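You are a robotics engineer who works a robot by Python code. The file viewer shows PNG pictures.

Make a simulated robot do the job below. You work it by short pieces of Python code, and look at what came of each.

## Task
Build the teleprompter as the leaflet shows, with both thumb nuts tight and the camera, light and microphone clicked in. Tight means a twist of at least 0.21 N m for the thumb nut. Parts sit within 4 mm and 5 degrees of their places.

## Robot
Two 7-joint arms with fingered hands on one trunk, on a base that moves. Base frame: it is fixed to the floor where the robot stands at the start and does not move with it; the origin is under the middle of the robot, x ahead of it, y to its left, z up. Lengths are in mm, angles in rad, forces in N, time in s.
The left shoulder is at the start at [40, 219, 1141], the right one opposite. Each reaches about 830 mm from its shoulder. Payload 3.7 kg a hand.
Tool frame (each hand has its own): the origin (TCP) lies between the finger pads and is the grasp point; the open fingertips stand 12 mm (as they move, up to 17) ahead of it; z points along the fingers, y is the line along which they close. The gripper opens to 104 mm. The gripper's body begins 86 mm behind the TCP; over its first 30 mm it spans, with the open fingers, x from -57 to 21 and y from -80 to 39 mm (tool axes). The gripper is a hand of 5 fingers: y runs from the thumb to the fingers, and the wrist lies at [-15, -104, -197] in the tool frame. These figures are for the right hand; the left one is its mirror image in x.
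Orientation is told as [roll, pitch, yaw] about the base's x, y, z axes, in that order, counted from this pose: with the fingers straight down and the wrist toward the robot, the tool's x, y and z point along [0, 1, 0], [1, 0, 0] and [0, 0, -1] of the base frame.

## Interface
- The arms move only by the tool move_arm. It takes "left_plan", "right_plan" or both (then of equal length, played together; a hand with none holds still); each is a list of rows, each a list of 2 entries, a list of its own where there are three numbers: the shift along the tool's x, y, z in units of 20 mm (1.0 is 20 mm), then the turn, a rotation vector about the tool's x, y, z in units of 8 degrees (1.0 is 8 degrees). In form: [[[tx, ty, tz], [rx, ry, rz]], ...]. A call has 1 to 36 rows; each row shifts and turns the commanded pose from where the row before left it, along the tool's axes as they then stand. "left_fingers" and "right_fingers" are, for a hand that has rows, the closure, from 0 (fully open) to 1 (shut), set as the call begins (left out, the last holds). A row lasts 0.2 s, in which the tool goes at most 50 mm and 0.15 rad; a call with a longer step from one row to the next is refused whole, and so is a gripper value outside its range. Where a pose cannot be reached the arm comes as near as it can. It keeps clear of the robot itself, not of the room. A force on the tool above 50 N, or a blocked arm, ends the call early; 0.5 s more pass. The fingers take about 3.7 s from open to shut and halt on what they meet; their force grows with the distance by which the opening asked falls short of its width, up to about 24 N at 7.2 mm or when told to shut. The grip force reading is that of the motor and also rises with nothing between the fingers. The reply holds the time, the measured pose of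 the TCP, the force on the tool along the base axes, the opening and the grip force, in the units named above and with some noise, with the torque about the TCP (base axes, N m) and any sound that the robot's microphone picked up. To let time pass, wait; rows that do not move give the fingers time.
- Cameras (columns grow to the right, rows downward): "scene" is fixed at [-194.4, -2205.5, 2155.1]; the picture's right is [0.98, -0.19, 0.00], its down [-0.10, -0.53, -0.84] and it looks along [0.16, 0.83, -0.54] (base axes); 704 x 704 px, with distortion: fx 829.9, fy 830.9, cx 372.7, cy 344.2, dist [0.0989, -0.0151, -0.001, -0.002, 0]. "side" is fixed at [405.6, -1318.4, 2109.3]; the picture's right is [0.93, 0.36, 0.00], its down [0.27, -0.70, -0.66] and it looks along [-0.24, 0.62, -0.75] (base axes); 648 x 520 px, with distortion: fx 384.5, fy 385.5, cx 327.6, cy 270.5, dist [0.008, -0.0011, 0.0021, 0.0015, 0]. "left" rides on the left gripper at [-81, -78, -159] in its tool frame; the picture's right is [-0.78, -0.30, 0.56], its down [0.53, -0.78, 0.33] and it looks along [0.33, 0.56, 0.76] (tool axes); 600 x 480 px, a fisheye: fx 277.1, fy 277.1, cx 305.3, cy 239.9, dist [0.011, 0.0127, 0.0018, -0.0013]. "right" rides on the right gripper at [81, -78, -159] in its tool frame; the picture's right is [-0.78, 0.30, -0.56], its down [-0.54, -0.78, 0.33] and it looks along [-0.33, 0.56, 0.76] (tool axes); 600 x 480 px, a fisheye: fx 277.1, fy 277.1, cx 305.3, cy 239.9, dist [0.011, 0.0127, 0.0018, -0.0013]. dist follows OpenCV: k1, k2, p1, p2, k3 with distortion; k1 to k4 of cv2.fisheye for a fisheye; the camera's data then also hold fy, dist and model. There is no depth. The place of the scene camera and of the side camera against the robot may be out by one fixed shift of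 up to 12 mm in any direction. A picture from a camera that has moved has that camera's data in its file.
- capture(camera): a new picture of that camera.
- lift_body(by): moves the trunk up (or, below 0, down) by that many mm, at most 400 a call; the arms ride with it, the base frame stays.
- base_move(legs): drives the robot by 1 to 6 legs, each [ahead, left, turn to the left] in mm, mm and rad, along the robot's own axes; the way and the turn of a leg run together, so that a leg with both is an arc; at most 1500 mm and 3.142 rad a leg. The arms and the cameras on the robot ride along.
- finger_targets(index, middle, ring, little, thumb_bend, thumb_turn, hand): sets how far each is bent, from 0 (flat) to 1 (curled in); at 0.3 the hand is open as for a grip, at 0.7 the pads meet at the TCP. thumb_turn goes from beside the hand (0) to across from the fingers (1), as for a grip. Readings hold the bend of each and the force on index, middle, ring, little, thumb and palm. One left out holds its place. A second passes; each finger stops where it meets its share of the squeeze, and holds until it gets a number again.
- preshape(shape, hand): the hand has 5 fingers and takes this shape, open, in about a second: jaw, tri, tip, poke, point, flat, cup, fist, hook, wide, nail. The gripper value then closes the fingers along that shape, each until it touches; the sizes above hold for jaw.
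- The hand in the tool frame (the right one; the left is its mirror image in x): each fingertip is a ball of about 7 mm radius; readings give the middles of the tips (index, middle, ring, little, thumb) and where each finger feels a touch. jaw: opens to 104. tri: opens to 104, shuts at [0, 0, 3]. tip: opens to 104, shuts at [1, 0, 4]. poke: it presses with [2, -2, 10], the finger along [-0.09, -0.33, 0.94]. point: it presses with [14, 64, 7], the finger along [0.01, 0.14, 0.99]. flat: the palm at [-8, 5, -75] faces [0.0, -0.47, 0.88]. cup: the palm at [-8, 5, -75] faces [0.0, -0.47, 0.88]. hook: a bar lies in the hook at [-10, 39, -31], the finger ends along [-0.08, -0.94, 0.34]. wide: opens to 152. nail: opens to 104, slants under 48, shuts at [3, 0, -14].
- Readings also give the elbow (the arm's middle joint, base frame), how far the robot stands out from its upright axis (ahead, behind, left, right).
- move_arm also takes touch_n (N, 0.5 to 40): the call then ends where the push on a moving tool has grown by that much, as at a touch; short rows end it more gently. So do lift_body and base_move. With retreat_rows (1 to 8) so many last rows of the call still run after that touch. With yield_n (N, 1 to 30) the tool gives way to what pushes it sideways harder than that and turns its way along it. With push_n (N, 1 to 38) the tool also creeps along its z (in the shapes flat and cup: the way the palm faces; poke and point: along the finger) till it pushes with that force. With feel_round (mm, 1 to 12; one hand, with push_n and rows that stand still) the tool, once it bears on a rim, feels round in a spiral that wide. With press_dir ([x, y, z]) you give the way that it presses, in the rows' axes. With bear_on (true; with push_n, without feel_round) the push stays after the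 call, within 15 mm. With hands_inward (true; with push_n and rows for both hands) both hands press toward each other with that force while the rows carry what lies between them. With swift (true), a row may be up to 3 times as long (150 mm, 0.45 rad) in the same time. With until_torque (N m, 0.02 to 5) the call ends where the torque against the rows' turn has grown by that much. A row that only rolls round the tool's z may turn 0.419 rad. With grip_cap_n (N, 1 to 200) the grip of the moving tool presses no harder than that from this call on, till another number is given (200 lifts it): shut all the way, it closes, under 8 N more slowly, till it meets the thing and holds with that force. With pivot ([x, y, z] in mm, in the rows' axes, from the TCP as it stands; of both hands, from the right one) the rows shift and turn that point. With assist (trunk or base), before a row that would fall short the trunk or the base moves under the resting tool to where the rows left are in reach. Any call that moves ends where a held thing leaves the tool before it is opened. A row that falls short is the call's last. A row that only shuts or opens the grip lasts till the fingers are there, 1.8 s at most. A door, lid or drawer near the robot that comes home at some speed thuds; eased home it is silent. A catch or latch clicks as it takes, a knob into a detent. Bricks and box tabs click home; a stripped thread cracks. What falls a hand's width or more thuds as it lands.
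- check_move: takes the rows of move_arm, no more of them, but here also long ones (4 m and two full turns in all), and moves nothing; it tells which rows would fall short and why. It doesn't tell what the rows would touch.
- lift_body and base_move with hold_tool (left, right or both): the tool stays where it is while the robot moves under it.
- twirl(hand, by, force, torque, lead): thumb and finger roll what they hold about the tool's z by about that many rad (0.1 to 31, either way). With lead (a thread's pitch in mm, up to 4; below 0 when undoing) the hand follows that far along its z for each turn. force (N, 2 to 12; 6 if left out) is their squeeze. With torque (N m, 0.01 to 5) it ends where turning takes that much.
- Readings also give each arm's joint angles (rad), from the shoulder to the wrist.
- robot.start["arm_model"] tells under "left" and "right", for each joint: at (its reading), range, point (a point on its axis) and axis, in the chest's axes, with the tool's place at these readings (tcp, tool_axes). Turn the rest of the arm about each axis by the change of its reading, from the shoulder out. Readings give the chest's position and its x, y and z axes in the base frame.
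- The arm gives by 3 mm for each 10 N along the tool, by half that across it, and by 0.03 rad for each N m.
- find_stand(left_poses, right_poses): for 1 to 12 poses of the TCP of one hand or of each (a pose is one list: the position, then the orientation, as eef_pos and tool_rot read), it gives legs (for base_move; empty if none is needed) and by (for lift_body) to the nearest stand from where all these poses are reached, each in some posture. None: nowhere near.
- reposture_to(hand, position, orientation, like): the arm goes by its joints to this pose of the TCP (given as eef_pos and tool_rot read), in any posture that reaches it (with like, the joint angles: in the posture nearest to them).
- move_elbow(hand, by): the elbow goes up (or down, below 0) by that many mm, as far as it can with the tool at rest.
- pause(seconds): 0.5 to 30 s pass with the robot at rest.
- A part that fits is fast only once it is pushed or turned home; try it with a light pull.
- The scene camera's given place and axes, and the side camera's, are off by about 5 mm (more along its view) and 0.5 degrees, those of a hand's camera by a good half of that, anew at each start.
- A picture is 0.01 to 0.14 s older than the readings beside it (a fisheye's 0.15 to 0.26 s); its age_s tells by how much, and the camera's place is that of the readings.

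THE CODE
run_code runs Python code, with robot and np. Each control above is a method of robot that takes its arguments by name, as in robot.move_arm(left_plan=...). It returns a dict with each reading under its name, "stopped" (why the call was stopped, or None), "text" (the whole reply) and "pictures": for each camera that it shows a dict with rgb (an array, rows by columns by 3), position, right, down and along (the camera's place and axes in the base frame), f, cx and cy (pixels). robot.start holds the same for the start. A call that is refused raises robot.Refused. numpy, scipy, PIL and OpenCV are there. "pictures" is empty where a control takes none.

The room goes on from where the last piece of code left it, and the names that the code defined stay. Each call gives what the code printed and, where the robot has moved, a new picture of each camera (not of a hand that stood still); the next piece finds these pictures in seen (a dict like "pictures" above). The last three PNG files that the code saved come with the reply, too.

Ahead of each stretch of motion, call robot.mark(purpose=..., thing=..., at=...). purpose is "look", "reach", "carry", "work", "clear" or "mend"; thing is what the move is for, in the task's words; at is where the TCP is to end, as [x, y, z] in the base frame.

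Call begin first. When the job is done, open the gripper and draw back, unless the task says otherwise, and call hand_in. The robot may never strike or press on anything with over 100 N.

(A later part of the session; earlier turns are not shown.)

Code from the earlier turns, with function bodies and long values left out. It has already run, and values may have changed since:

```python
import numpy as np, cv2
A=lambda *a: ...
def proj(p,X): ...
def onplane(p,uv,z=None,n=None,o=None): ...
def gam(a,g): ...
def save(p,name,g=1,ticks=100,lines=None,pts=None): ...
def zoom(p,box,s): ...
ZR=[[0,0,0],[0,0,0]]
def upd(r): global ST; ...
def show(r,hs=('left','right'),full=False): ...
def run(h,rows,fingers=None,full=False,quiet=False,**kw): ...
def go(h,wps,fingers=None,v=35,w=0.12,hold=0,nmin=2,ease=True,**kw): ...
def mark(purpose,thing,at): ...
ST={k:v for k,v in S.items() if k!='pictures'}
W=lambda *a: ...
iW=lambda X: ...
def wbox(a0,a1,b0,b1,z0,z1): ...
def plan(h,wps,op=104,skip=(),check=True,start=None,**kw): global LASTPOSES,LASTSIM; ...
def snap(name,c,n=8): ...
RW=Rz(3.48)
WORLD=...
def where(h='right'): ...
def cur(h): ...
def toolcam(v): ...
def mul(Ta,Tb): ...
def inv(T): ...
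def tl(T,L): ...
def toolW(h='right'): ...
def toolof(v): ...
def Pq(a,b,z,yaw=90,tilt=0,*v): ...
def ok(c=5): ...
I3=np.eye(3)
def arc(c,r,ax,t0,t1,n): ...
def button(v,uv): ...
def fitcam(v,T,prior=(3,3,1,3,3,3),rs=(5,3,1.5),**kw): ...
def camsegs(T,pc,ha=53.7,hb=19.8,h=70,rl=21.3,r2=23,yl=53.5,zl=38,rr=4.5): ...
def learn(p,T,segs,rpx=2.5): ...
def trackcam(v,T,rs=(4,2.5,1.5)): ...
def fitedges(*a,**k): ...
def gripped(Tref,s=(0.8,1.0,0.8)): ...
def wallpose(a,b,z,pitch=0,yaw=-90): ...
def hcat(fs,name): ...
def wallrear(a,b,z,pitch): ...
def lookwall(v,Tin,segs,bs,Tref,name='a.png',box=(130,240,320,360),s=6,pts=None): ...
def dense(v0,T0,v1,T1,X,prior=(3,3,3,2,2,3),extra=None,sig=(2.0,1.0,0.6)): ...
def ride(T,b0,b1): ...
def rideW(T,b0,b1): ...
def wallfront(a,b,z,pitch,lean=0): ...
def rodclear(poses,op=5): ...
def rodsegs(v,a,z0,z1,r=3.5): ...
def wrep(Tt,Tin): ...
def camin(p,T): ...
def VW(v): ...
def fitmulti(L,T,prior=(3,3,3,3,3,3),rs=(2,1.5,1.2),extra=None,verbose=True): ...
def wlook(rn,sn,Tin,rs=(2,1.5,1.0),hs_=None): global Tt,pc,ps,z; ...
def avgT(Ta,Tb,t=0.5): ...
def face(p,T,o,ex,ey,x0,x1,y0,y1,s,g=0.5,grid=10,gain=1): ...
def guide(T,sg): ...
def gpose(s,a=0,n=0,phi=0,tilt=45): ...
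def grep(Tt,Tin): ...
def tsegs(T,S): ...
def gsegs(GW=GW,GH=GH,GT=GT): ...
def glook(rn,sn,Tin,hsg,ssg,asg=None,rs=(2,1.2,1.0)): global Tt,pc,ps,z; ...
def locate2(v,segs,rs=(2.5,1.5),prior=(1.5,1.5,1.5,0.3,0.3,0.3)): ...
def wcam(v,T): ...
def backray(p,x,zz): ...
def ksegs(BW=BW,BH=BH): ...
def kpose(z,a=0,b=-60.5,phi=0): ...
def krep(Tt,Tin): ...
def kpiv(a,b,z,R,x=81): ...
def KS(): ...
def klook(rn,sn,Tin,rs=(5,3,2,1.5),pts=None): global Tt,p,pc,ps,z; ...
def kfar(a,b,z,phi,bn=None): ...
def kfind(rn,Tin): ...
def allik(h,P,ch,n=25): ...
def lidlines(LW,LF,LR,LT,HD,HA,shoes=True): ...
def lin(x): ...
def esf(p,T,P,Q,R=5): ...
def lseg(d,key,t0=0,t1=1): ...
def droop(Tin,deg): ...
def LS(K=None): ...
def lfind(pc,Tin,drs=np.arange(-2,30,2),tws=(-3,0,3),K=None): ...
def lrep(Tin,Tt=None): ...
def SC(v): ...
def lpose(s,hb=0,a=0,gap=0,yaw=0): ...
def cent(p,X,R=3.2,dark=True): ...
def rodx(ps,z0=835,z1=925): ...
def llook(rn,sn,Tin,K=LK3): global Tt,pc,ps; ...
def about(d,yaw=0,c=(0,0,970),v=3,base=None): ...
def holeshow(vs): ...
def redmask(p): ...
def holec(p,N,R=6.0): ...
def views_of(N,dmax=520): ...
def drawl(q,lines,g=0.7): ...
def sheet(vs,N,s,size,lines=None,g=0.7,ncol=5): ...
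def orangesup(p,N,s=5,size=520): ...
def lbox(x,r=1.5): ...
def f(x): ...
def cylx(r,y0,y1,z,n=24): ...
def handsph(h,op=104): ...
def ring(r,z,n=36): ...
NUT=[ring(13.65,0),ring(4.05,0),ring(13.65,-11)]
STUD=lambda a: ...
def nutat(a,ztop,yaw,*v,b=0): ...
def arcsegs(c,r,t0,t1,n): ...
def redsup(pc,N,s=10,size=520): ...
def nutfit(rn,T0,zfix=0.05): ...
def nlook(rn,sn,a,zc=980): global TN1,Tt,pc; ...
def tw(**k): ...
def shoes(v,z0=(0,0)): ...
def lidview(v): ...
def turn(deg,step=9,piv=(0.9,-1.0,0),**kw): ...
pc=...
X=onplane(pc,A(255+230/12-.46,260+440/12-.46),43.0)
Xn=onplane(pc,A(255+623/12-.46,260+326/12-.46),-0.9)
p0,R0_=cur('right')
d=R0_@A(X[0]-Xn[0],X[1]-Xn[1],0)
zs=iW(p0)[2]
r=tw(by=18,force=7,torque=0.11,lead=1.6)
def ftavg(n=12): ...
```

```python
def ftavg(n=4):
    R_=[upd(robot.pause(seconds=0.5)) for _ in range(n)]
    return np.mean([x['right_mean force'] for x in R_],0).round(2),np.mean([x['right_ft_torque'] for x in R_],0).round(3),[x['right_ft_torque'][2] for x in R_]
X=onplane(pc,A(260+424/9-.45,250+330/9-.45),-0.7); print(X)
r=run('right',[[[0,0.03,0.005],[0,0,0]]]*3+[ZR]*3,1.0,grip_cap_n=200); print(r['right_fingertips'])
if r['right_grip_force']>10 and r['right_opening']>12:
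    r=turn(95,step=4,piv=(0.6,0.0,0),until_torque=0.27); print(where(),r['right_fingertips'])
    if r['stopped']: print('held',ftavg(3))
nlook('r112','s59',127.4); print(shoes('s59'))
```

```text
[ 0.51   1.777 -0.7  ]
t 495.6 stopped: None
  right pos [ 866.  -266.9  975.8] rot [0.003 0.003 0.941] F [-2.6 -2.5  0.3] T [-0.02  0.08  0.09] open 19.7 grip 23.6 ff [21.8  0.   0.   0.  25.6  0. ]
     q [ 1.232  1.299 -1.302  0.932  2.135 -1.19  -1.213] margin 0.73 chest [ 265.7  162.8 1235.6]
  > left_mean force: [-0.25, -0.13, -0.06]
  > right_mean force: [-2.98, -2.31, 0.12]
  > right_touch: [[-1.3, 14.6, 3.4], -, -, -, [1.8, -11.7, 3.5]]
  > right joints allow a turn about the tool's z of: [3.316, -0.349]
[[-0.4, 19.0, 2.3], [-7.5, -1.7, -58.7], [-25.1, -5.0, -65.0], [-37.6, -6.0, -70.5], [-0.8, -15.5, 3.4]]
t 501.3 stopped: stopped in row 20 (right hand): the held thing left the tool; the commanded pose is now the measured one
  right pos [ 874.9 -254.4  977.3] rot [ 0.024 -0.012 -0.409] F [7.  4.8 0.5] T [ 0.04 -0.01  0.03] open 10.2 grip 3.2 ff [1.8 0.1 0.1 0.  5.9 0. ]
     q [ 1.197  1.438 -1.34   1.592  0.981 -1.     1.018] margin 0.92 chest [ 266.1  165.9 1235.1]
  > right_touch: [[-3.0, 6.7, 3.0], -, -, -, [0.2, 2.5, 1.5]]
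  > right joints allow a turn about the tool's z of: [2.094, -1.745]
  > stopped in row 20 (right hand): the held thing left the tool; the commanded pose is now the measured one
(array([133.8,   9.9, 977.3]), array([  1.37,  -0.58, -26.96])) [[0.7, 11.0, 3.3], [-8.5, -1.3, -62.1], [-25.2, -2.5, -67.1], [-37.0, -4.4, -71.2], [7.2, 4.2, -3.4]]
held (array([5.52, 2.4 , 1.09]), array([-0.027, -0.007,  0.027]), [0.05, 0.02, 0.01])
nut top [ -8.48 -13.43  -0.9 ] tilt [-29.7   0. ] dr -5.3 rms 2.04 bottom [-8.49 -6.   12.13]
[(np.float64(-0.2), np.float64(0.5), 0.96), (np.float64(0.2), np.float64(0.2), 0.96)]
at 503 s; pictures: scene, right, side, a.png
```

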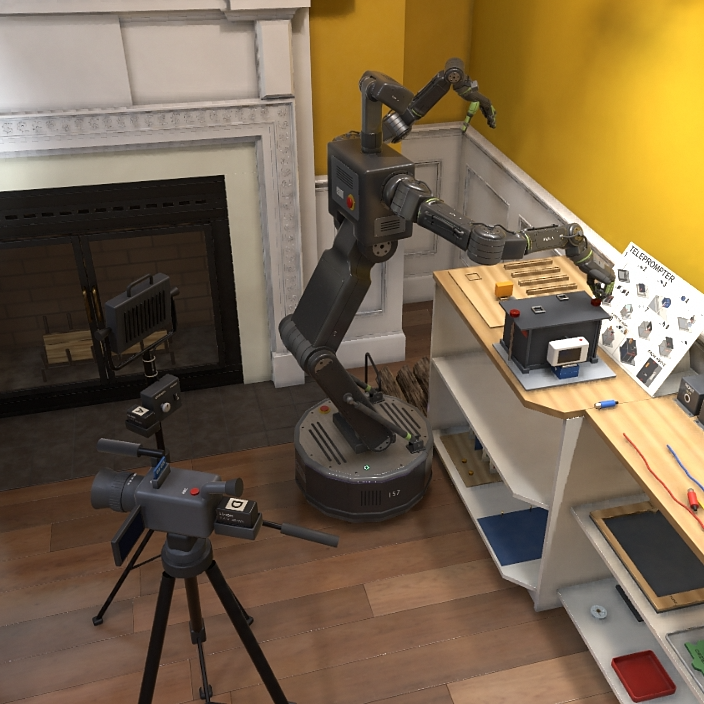

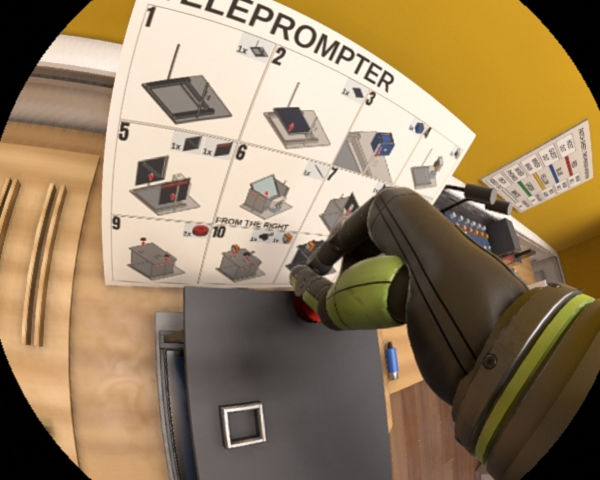

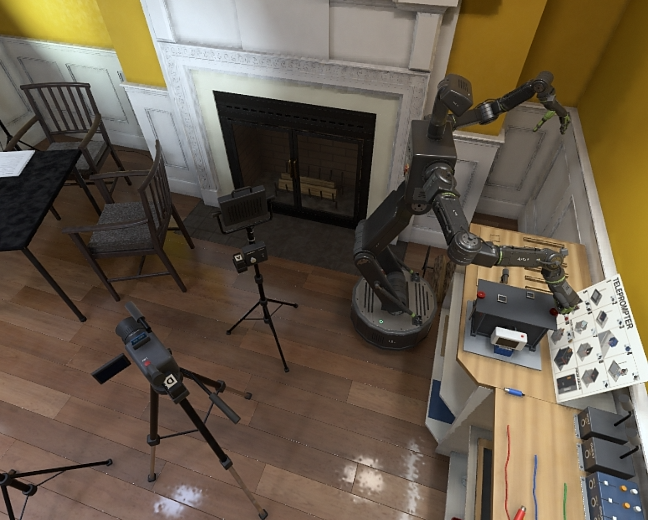

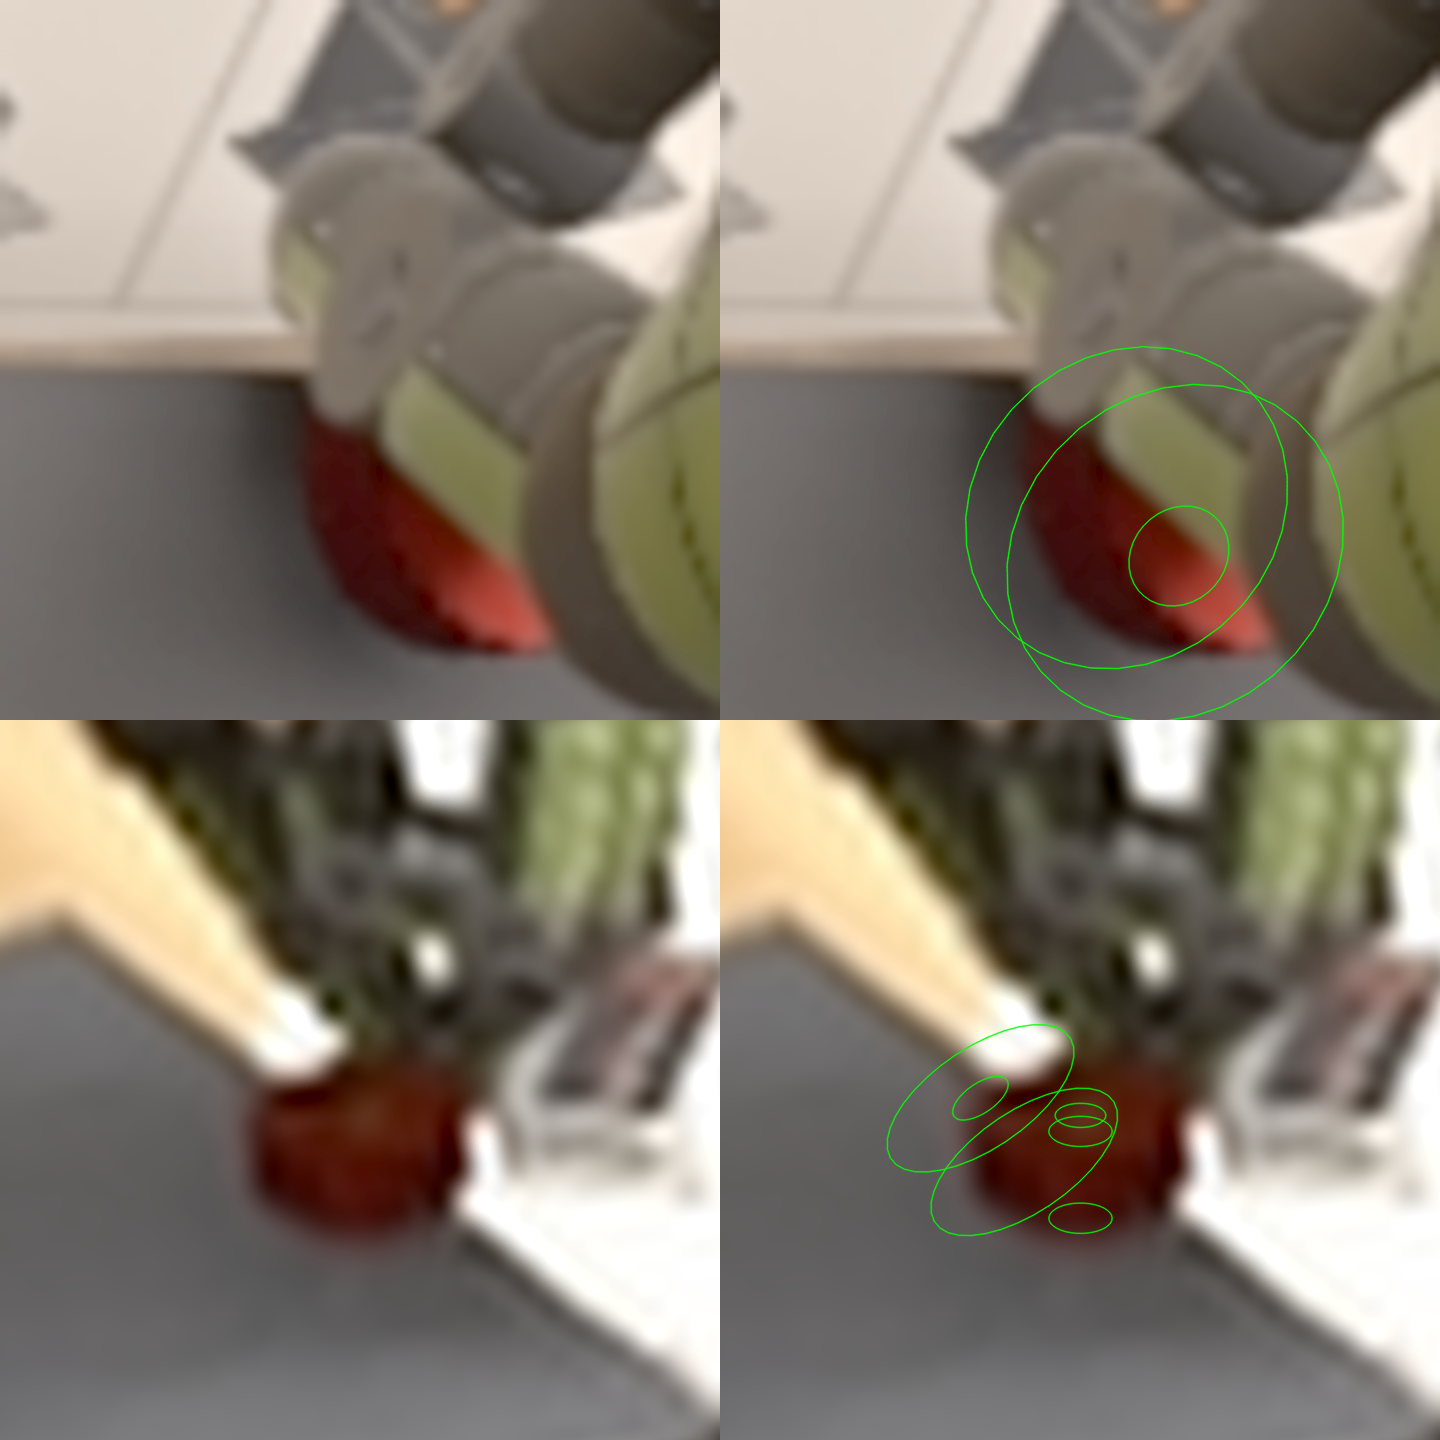

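```python
mark('mend','thumb nut',W(127.4,0,974))
p0,R0_=cur('right')
r=go('right',[(p0+R0_@A(3,0,-5),R0_,4),Pq(134,9,995,-20,0,8)],fingers=0.6,quiet=True); show(r,('right',))
r=upd(robot.preshape(shape='tri',hand='right'))
rows=plan('right',[Pq(127.4,0,995,25,0,6)],op=60,w=0.07,skip=('rod2',))
r=run('right',rows+[ZR],0.6); print(r['right_fingertips'])
snap('r113','right'); pc=toolcam('r113'); Tt=toolW('right'); Tn=mul(inv(Tt),(A(127.4,0,975.5),I3)); print(Tn[0],'read-cmd',iW(A(ST['right_eef_pos']))-Tt[0])
save(np.hstack([gam(zoom(pc,(255,260,325,330),10)['rgb'],0.6),drawl(zoom(pc,(255,260,325,330),10),tl(Tn,NUT),0.6)]),'a.png',ticks=0)
```

```text
t 507.9 stopped: None
  right pos [ 872.8 -257.8  995.5] rot [-0.003  0.002 -0.291] F [ 0.8 -0.7 -1. ] T [ 0.    0.04 -0.04] open 65.5 grip 0.0 ff [0.  0.1 0.  0.  0.  0.1]
     q [ 1.223  1.457 -1.309  1.574  1.073 -1.     0.812] margin 0.94 chest [ 265.7  165.1 1234.9]
  > right joints allow a turn about the tool's z of: [2.094, -1.571]
right rows 14 clear (24.8, 'lid', 42, 12) ikerr 0.0 margin 0.96 q [ 1.09  1.44 -1.15  1.25  1.86 -0.93 -0.56]
check: every row is in reach
t 512.0 stopped: None
  right pos [ 868.2 -263.8  994.2] rot [ 0.    -0.004  0.5  ] F [ 0.2 -0.4  0.6] T [-0.01 -0.02 -0.01] open 41.5 grip 0.0 ff [0.  0.1 0.  0.  0.  0.1]
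     q [ 1.162  1.452 -1.236  1.267  1.876 -0.913 -0.564] margin 0.99 chest [ 265.8  164.8 1234.9]
  > right joints allow a turn about the tool's z of: [2.967, -0.873]
[[8.9, 27.9, 4.1], [-8.6, 28.5, 3.7], [-25.5, -7.7, -54.6], [-37.4, -8.4, -61.1], [-0.2, -27.4, 3.2]]
[-0.145 -0.112 19.593] read-cmd [ 0.588  2.617 -0.894]
at 512 s; pictures: scene, right, side, a.png
```

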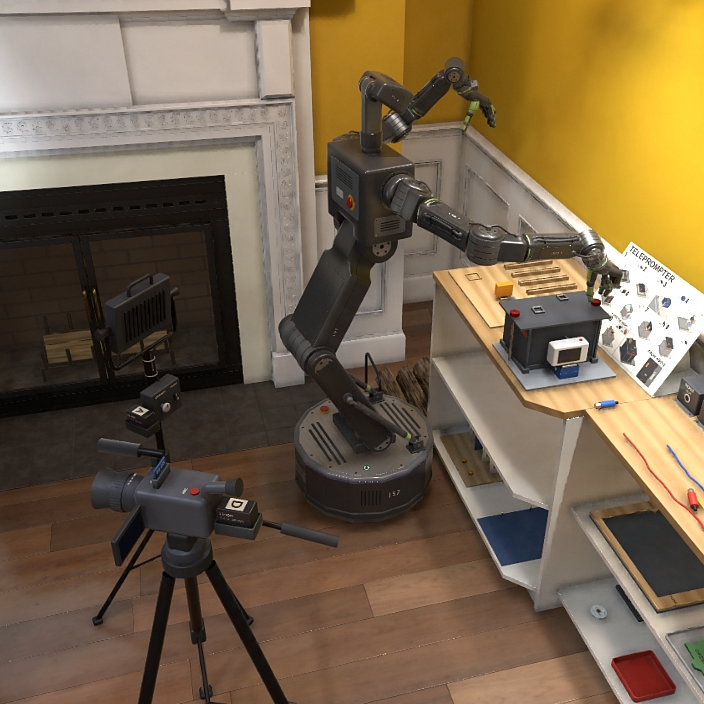

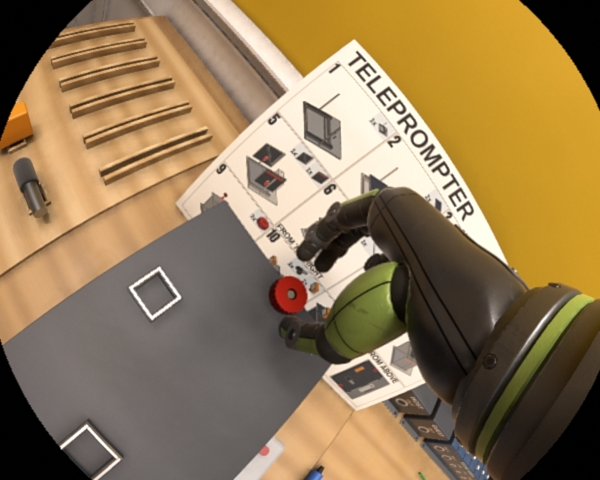

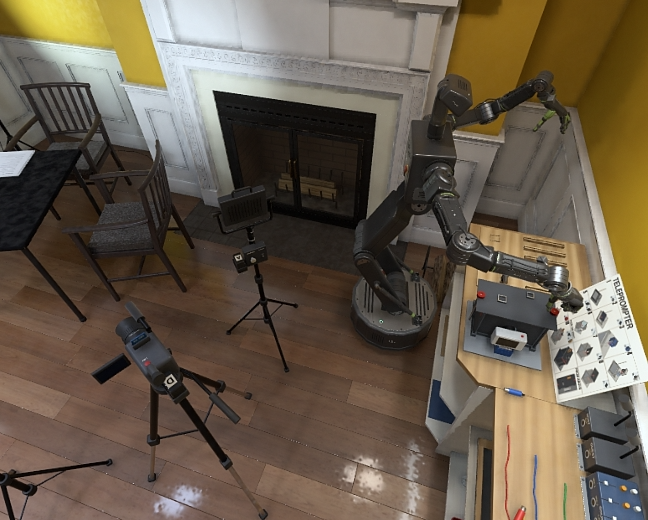

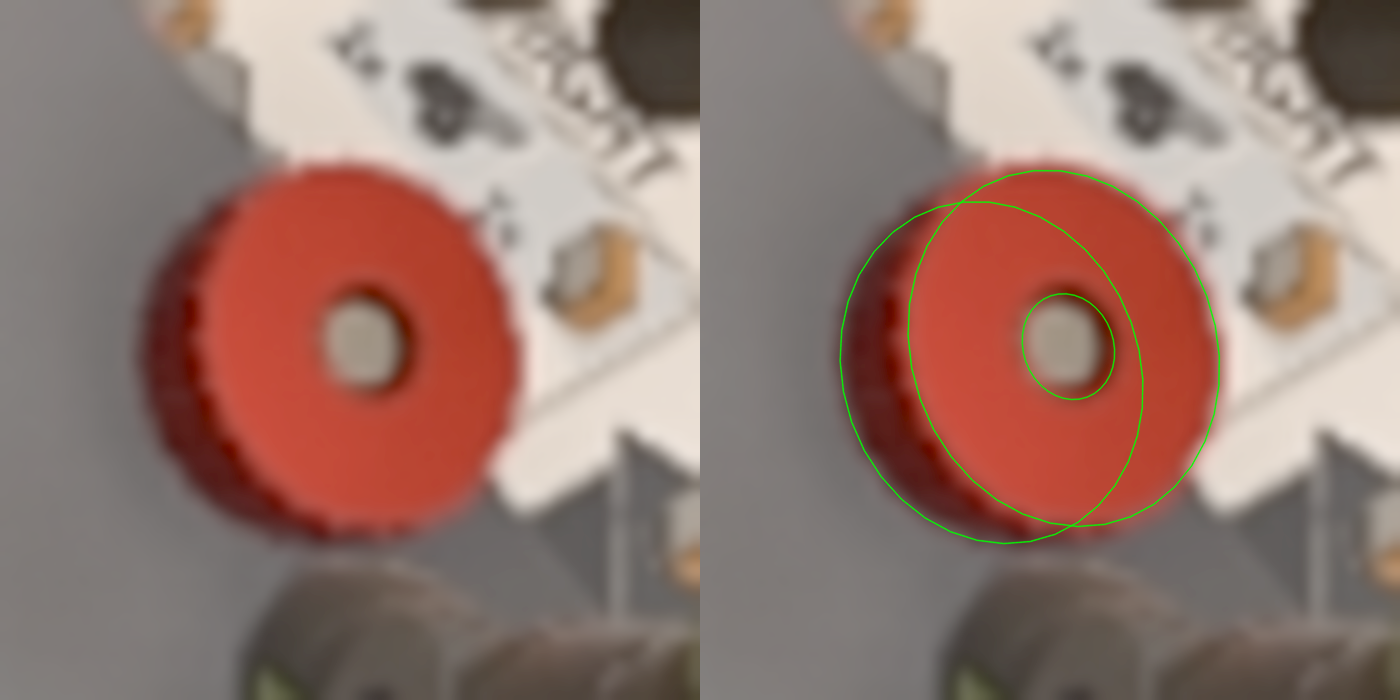

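```python
p0,R0_=cur('right')
r=go('right',[(p0+R0_@A(0.1,0.5,20.5),R0_,6)],fingers=0.67,touch_n=3,quiet=True); print(r['stopped'])
r=run('right',[ZR]*4,1.0,grip_cap_n=18); print(r['right_fingertips'])
def line(r): print('yaw',where()[1][2],'T',r['right_ft_torque'],'F',r['right_contact_force'],'ff',[r['right_finger forces'][i] for i in(0,1,4)],'tips',[r['right_fingertips'][i] for i in(0,1,4)],r['stopped'] or '',[l for l in r['text'].split('\n') if 'sound' in l or 'heard' in l])
def tighten(goal,maxdeg,step=8,piv=(0,-0.3,0)):
    done=0
    while done<maxdeg:
        r=turn(step,step=4,piv=piv,quiet=True); done+=step; line(r); t=A(r['right_fingertips'])
        if r['stopped'] or r['right_ft_torque'][2]>=goal or abs(t[4,0])>9 or np.hypot(*r['right_contact_force'][:2])>9: break
    return r
if r['right_grip_force']>10 and r['right_opening']>12: r=tighten(0.26,40)
snap('r114','right'); save(gam(zoom(toolcam('r114'),(260,240,350,340),8)['rgb'],0.6),'a.png',ticks=0)
```

```text
None
t 515.6 stopped: None
  right pos [ 869.  -266.4  974.3] rot [ 0.003 -0.001  0.495] F [-0.4 -0.7  1. ] T [ 0.01  0.02 -0.1 ] open 17.5 grip 18.6 ff [11.2  6.   0.   0.1 17.3  0. ]
     q [ 1.117  1.438 -1.248  1.248  1.904 -0.86  -0.592] margin 0.96 chest [ 265.6  164.8 1234.9]
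  > left_mean force: [0.08, -0.06, -0.03]
  > right_mean force: [0.04, -0.07, 0.33]
  > right_touch: [[8.7, 12.5, 6.1], [-6.4, 12.2, 3.4], -, -, [-0.1, -13.9, 3.0]]
  > right joints allow a turn about the tool's z of: [2.967, -0.873]
[[10.1, 14.8, 3.9], [-8.4, 14.4, 3.5], [-24.6, -7.2, -63.4], [-35.7, -6.5, -67.7], [0.7, -19.0, 3.9]]
yaw 17.38 T [0.01, -0.05, 0.02] F [0.1, -0.5, 0.6] ff [9.1, 7.3, 16.7] tips [[10.0, 14.2, 4.2], [-9.3, 15.4, 3.1], [-1.6, -18.6, 1.7]]  []
yaw 9.25 T [-0.01, -0.01, 0.14] F [-0.6, 1.6, 0.1] ff [11.0, 7.0, 15.9] tips [[10.0, 14.2, 4.2], [-9.3, 15.4, 3.1], [-4.2, -17.7, 3.3]]  []
yaw 1.62 T [0.02, -0.02, 0.23] F [-0.9, 2.4, 1.0] ff [13.7, 7.5, 17.9] tips [[10.0, 14.2, 4.2], [-9.1, 16.2, 3.1], [-4.0, -18.4, 2.1]]  []
yaw -6.21 T [0.0, 0.01, 0.3] F [-1.9, 3.7, 0.3] ff [13.9, 7.1, 18.4] tips [[10.0, 14.2, 4.2], [-9.1, 16.2, 3.1], [-1.6, -19.4, 3.2]]  []
at 519 s; pictures: scene, right, side, a.png
```

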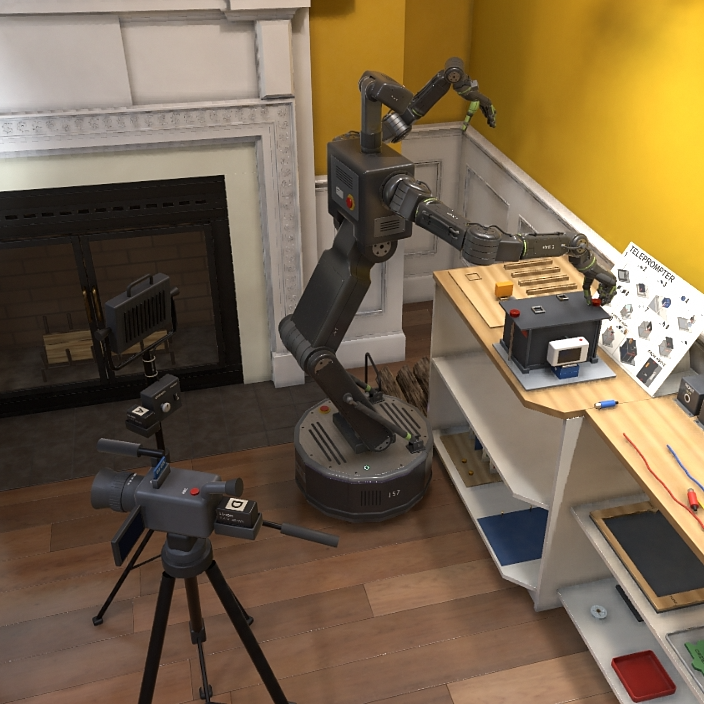

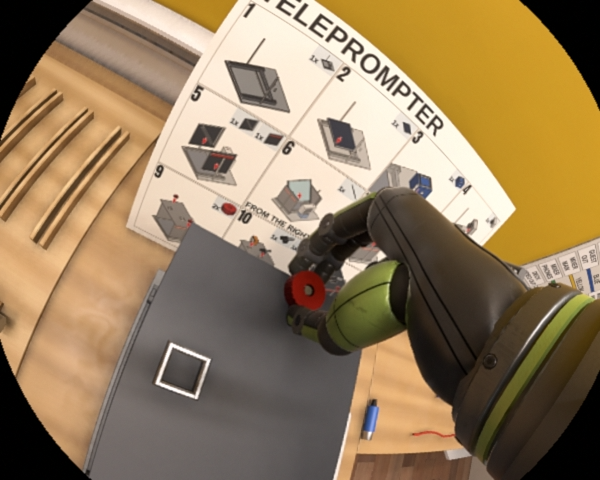

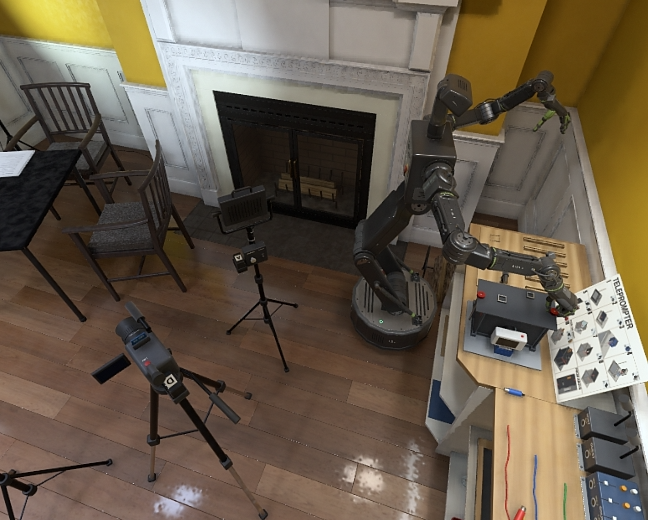

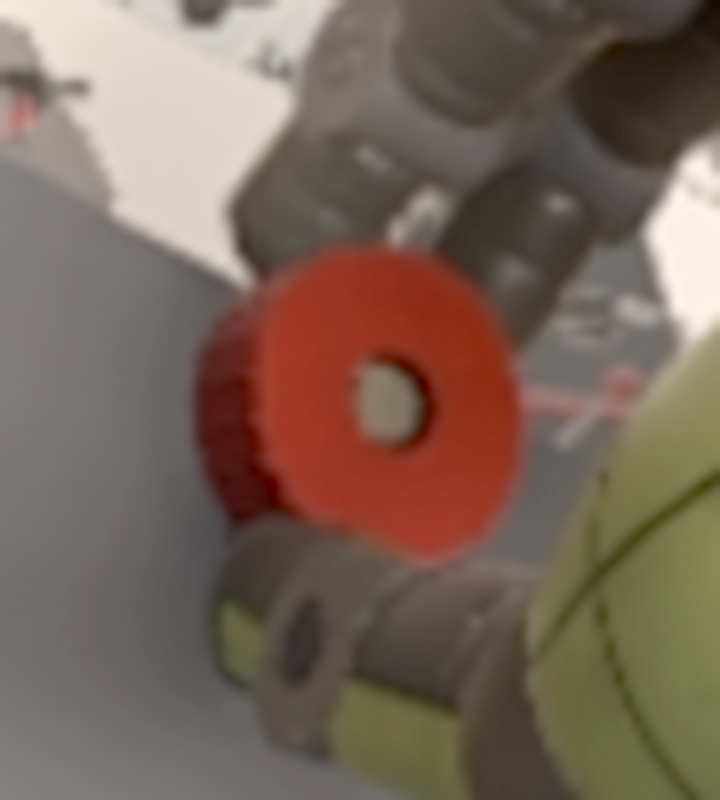

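```python
f_,t_,l_=ftavg(3); print(f_,t_,l_)
if t_[2]>0.255:
    mark('clear','thumb nut',W(120,0,1000))
    r=run('right',[ZR]*3,0.6,grip_cap_n=200,quiet=True); print(r['right_opening'])
    WORLD['nutF']=wbox(114,141,-14,14,960,976)
    mark('reach','thumb nut',W(-127.4,0,974))
    y0=where()[1][2]
    rows=plan('right',[Pq(126,0,1000,y0+2,0,14),Pq(0,0,1012,55,0,32),Pq(-127.4,0,997,112,0,24)],op=42,w=0.14,skip=('rod1','rod2','nutF','lid','wallF'))
    if ok(3):
        r=run('right',rows+[ZR,ZR],None)
        snap('r115','right'); snap('s60','scene'); pc=toolcam('r115'); Tt=toolW('right'); Tn=mul(inv(Tt),(A(-127.4,0,975.5),I3)); print(Tn[0],'read-cmd',iW(A(ST['right_eef_pos']))-Tt[0])
        save(np.hstack([gam(zoom(pc,(255,260,325,330),10)['rgb'],0.6),drawl(zoom(pc,(255,260,325,330),10),tl(Tn,NUT),0.6)]),'a.png',ticks=0)
        save(np.vstack([lidview('s47'),lidview('s60')]),'b.png',ticks=0); print(shoes('s60'))
```

```text
[-1.34  3.2  -0.08] [ 0.023 -0.01   0.323] [0.32, 0.33, 0.32]
42.2
right rows 19 clear (12.5, 'nutN', 0, 18) ikerr 0.0 margin 0.37 q [ 1.18  1.81 -1.42  1.57  2.24 -1.64 -2.05]
check: every row is in reach
t 526.5 stopped: None
  right pos [ 611.9 -281.6  995.9] rot [0.004 0.005 2.016] F [ 0.8 -0.8 -0.1] T [ 0.01 -0.01  0.  ] open 42.2 grip 0.0 ff [0.  0.  0.  0.  0.1 0. ]
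     q [ 1.215  1.819 -1.443  1.59   2.232 -1.637 -2.039] margin 0.37 chest [ 265.4  163.1 1235.3]
  > left_mean force: [0.43, 0.15, 0.0]
  > right_mean force: [0.42, 0.38, 0.26]
  > right joints allow a turn about the tool's z of: [2.443, -1.396]
[ 0.286 -0.625 21.226] read-cmd [-1.598 -0.255 -0.821]
[(np.float64(-0.2), np.float64(0.7), 0.96), (np.float64(0.0), np.float64(0.2), 0.99)]
at 527 s; pictures: scene, right, side, a.png, b.png
```

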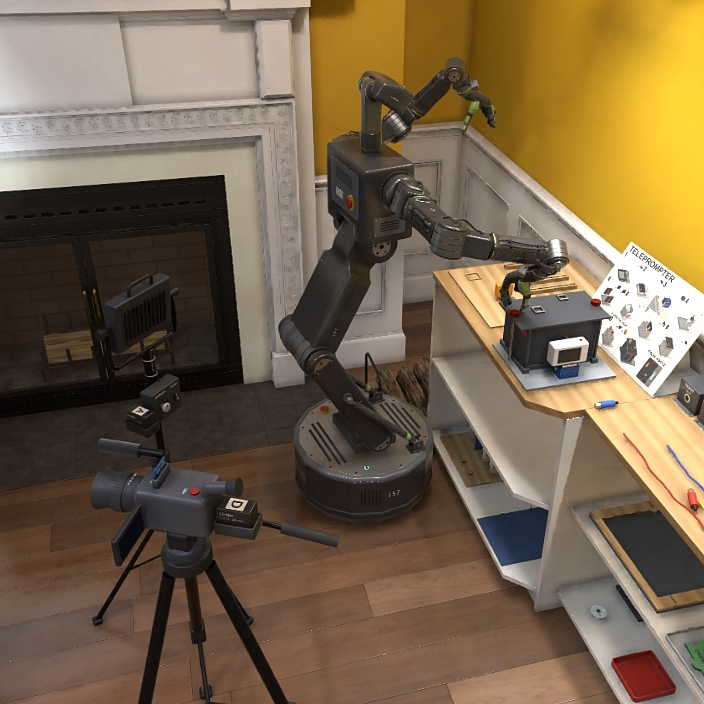

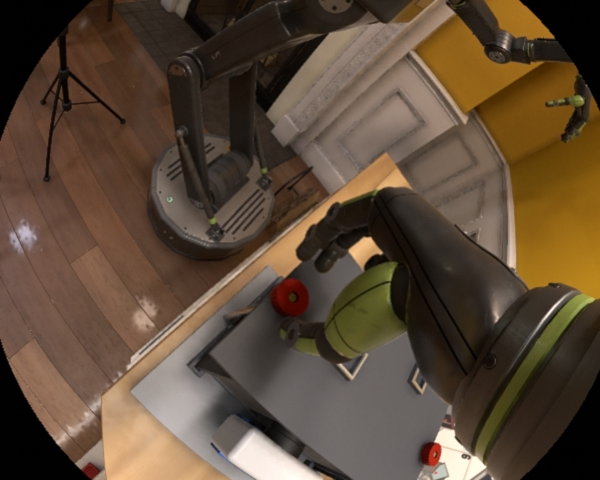

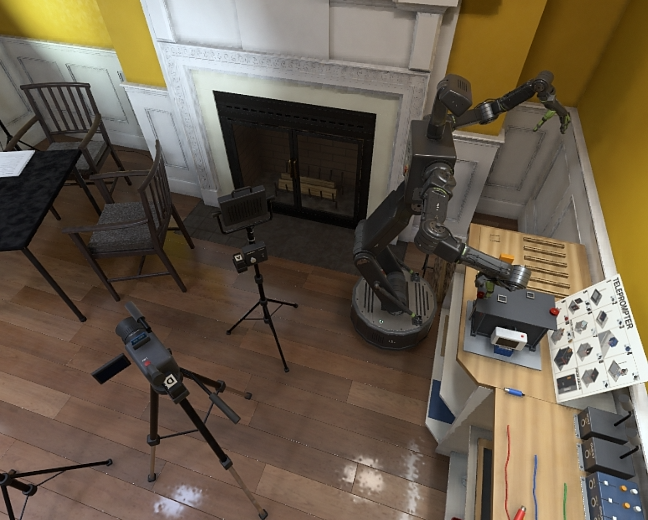

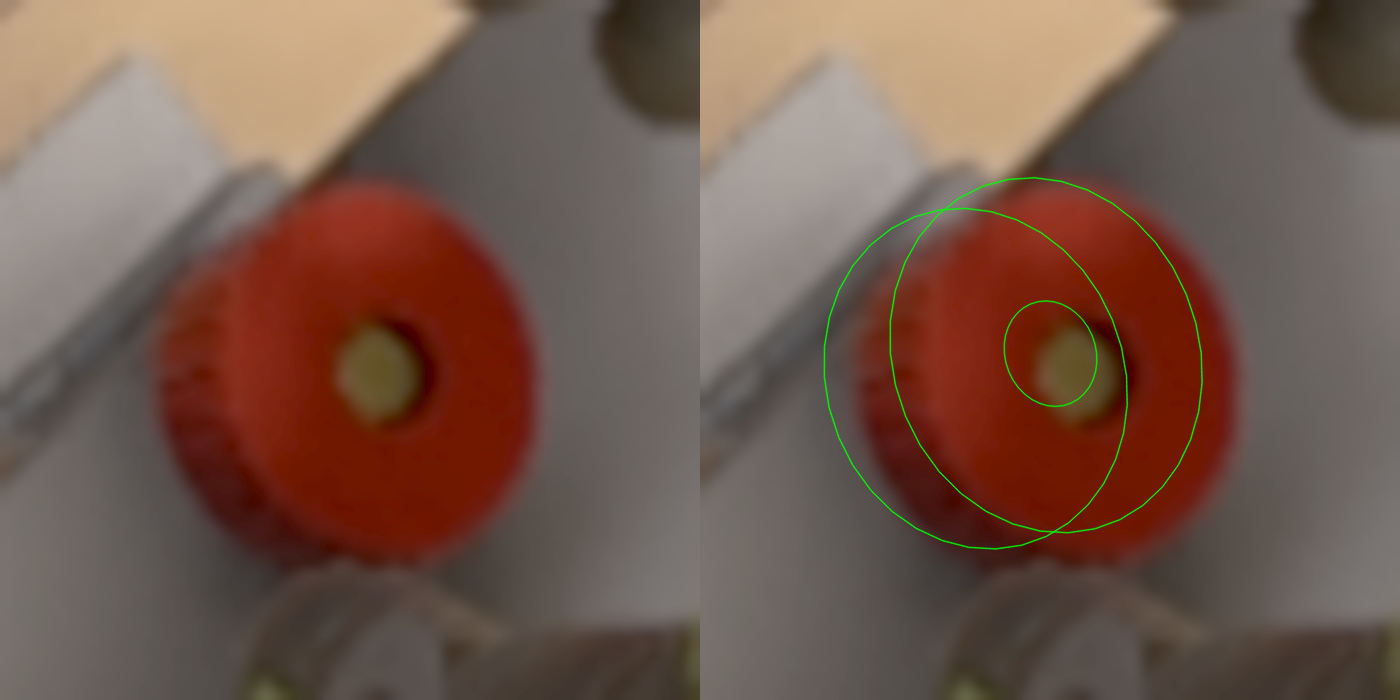

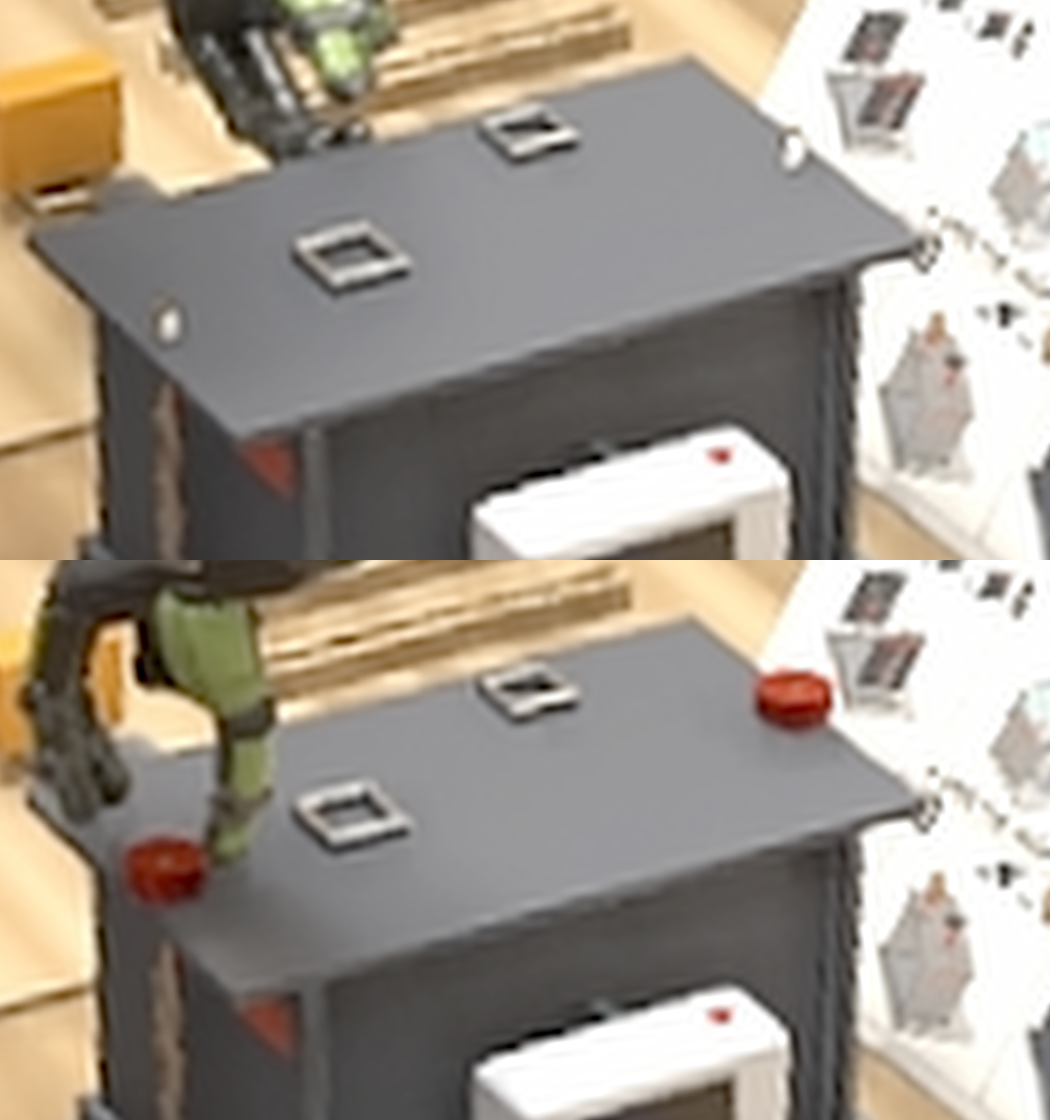

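```python
import inspect
where()
```

```text
at 527 s; pictures: none, as the robot has not moved
```

```python
print(where())
px=(255+387/10-.45, 260+375/10-.45)
X=onplane(toolcam('r115'),px,19.5); print(X)
snap('r116','right')
q=toolcam('r116')
im=q['rgb'].copy()
from PIL import Image
crop=im[220:380,215:375]
crop=cv2.resize(gam(crop,0.7),None,fx=6,fy=6,interpolation=cv2.INTER_CUBIC)
for rr in (14,):
    P=np.array([[X[0]+rr*np.cos(t),X[1]+rr*np.sin(t),19.5] for t in np.linspace(0,2*np.pi,40)])
    uv=proj(q,P)
    for u,v in uv: cv2.circle(crop,(int((u-215+.5)*6),int((v-220+.5)*6)),2,(255,0,0),-1)
Image.fromarray(crop).save('a.png')
print(ST.keys() if isinstance(ST,dict) else ST)
```

```text
(array([-127.3,    0.8,  996.7]), array([  0.3 ,   0.26, 111.98]))
[-2.377 -1.46  19.5  ]
dict_keys(['stopped', 'text', 't', 'left_eef_pos', 'left_tool_rot', 'left_contact_force', 'left_ft_torque', 'left_opening', 'left_grip_force', 'left_shape', 'left_bend', 'left_finger forces', 'left_fingertips', 'left_joint angles', 'left_elbow', 'right_eef_pos', 'right_tool_rot', 'right_contact_force', 'right_ft_torque', 'right_opening', 'right_grip_force', 'right_shape', 'right_bend', 'right_finger forces', 'right_fingertips', 'right_joint angles', 'right_elbow', 'trunk travel left (down, up)', 'robot x, y, heading', 'stands out', 'chest position', 'chest axes', 'arm_model', "right joints allow a turn about the tool's z of", 'left_mean force', 'right_mean force', 'right_touch', 'stopped in row 9 (right hand)', 'stopped in row 10 (right hand)', 'heard', 'stopped in row 7 (right hand)', 'stopped in row 4 (right hand)', 'stopped in row 25 (right hand)', 'stopped in row 14 (right hand)', 'right hand out of reach, approached as far as the arm can', 'stopped in row 12 (right hand)', 'stopped in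 row 11 (right hand)', 'stopped in row 17 (right hand)', 'fingers rolled', 'strokes', 'stopped in row 13 (right hand)', 'stopped in row 20 (right hand)'])
at 527 s; pictures: a.png
```

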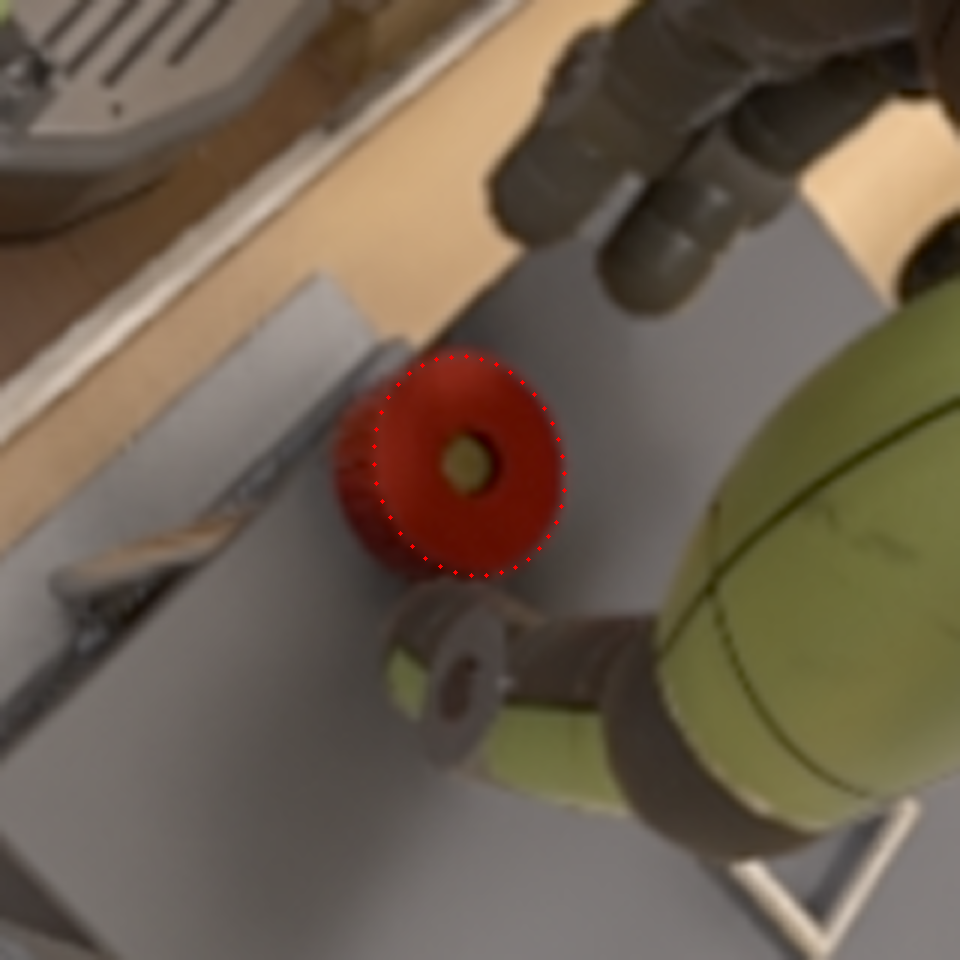

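```python
p0,R0_=cur('right'); tgt=p0+R0_@A(X[0],X[1]+0.3,20.7)
mark('reach','thumb nut',tgt)
r=go('right',[(tgt,R0_,6)],fingers=0.67,touch_n=3)
r=run('right',[ZR]*4,1.0,grip_cap_n=18)
print(r['right_fingertips'], r['right_finger forces'], r.get('right_touch'))
```

```text
t 528.1 stopped: None
  right pos [ 616.2 -282.1  976.4] rot [0.004 0.004 2.014] F [0.1 0.  0.1] T [-0.02 -0.02  0.  ] open 31.9 grip 0.1 ff [0.  0.  0.  0.  0.1 0.1]
     q [ 1.194  1.791 -1.484  1.564  2.232 -1.588 -2.073] margin 0.42 chest [ 265.2  163.1 1235.3]
  > right joints allow a turn about the tool's z of: [2.618, -1.396]
t 530.2 stopped: None
  right pos [ 615.3 -281.7  977.7] rot [0.004 0.004 2.014] F [-0.5  0.   0.4] T [0.02 0.02 0.01] open 18.2 grip 16.4 ff [ 9.6  5.7  0.   0.  14.5  0.1]
     q [ 1.194  1.794 -1.484  1.566  2.232 -1.59  -2.073] margin 0.42 chest [ 265.1  163.1 1235.3]
  > left_mean force: [-0.02, -0.11, 0.05]
  > right_mean force: [-0.56, 0.52, 0.04]
  > right_touch: [[6.7, 13.2, 4.4], [-6.5, 12.0, 4.5], -, -, [-0.1, -12.8, 3.2]]
  > right joints allow a turn about the tool's z of: [2.618, -1.396]
[[8.9, 17.1, 2.9], [-8.2, 15.6, 3.9], [-24.9, -6.1, -64.4], [-36.6, -6.6, -70.2], [-1.5, -17.0, 2.5]] [9.6, 5.7, 0.0, 0.0, 14.5, 0.1] [[6.7, 13.2, 4.4], [-6.5, 12.0, 4.5], None, None, [-0.1, -12.8, 3.2]]
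at 530 s; pictures: scene, right, side
```

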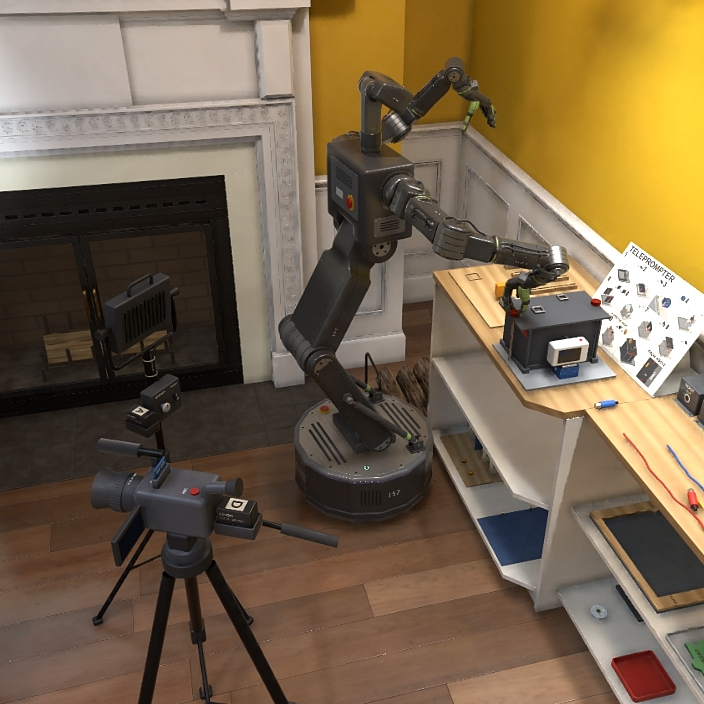

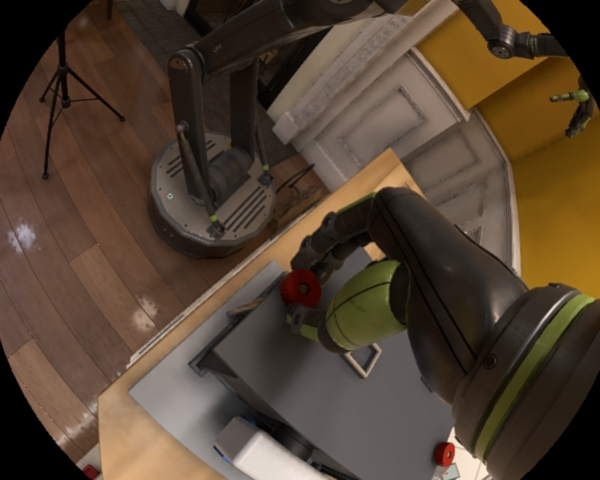

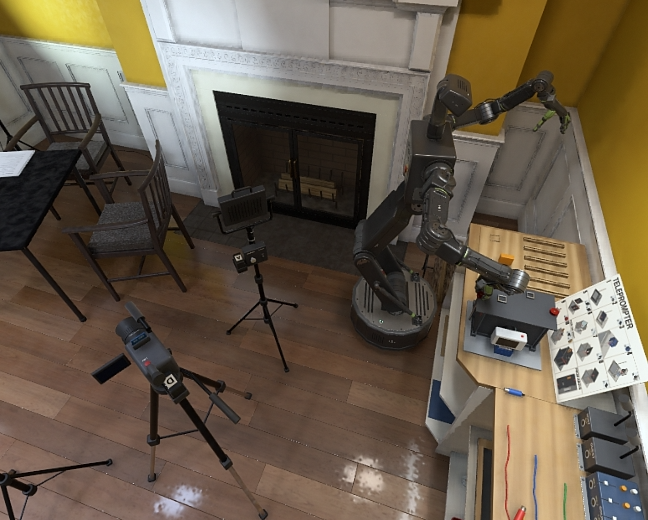

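```python
mark('work','thumb nut',cur('right')[0])
r=turn(90,step=5,piv=(0,-0.3,0),until_torque=0.14)
print(r['right_fingertips'], r['right_finger forces'], r.get('right_touch')); print(where())
```

```text
t 533.9 stopped: stopped in row 8 (right hand): the torque grew by the amount asked; the commanded pose is now the measured one
  right pos [ 618.2 -281.9  974.9] rot [-0.005  0.005  1.364] F [-0.7 -2.6  0.6] T [0.   0.02 0.16] open 17.0 grip 17.8 ff [13.1  4.4  0.1  0.1 19.5  0. ]
     q [ 1.218  1.983 -1.576  1.7    2.356 -1.197 -1.662] margin 0.51 chest [ 265.1  163.6 1233.7]
  > right_touch: [[8.8, 12.3, 4.0], [-6.4, 10.0, 3.8], -, -, [-0.6, -13.4, 3.3]]
  > right joints allow a turn about the tool's z of: [1.92, -2.094]
  > stopped in row 8 (right hand): the torque grew by the amount asked; the commanded pose is now the measured one
[[10.1, 15.9, 3.8], [-9.8, 14.2, 2.5], [-25.0, -4.4, -65.1], [-37.1, -6.0, -70.9], [-1.5, -17.0, 2.5]] [13.1, 4.4, 0.1, 0.1, 19.5, 0.0] [[8.8, 12.3, 4.0], [-6.4, 10.0, 3.8], None, None, [-0.6, -13.4, 3.3]]
(array([-123.3,   -0. ,  976.7]), array([-0.25,  0.39, 74.65]))
at 534 s; pictures: scene, right, side
```

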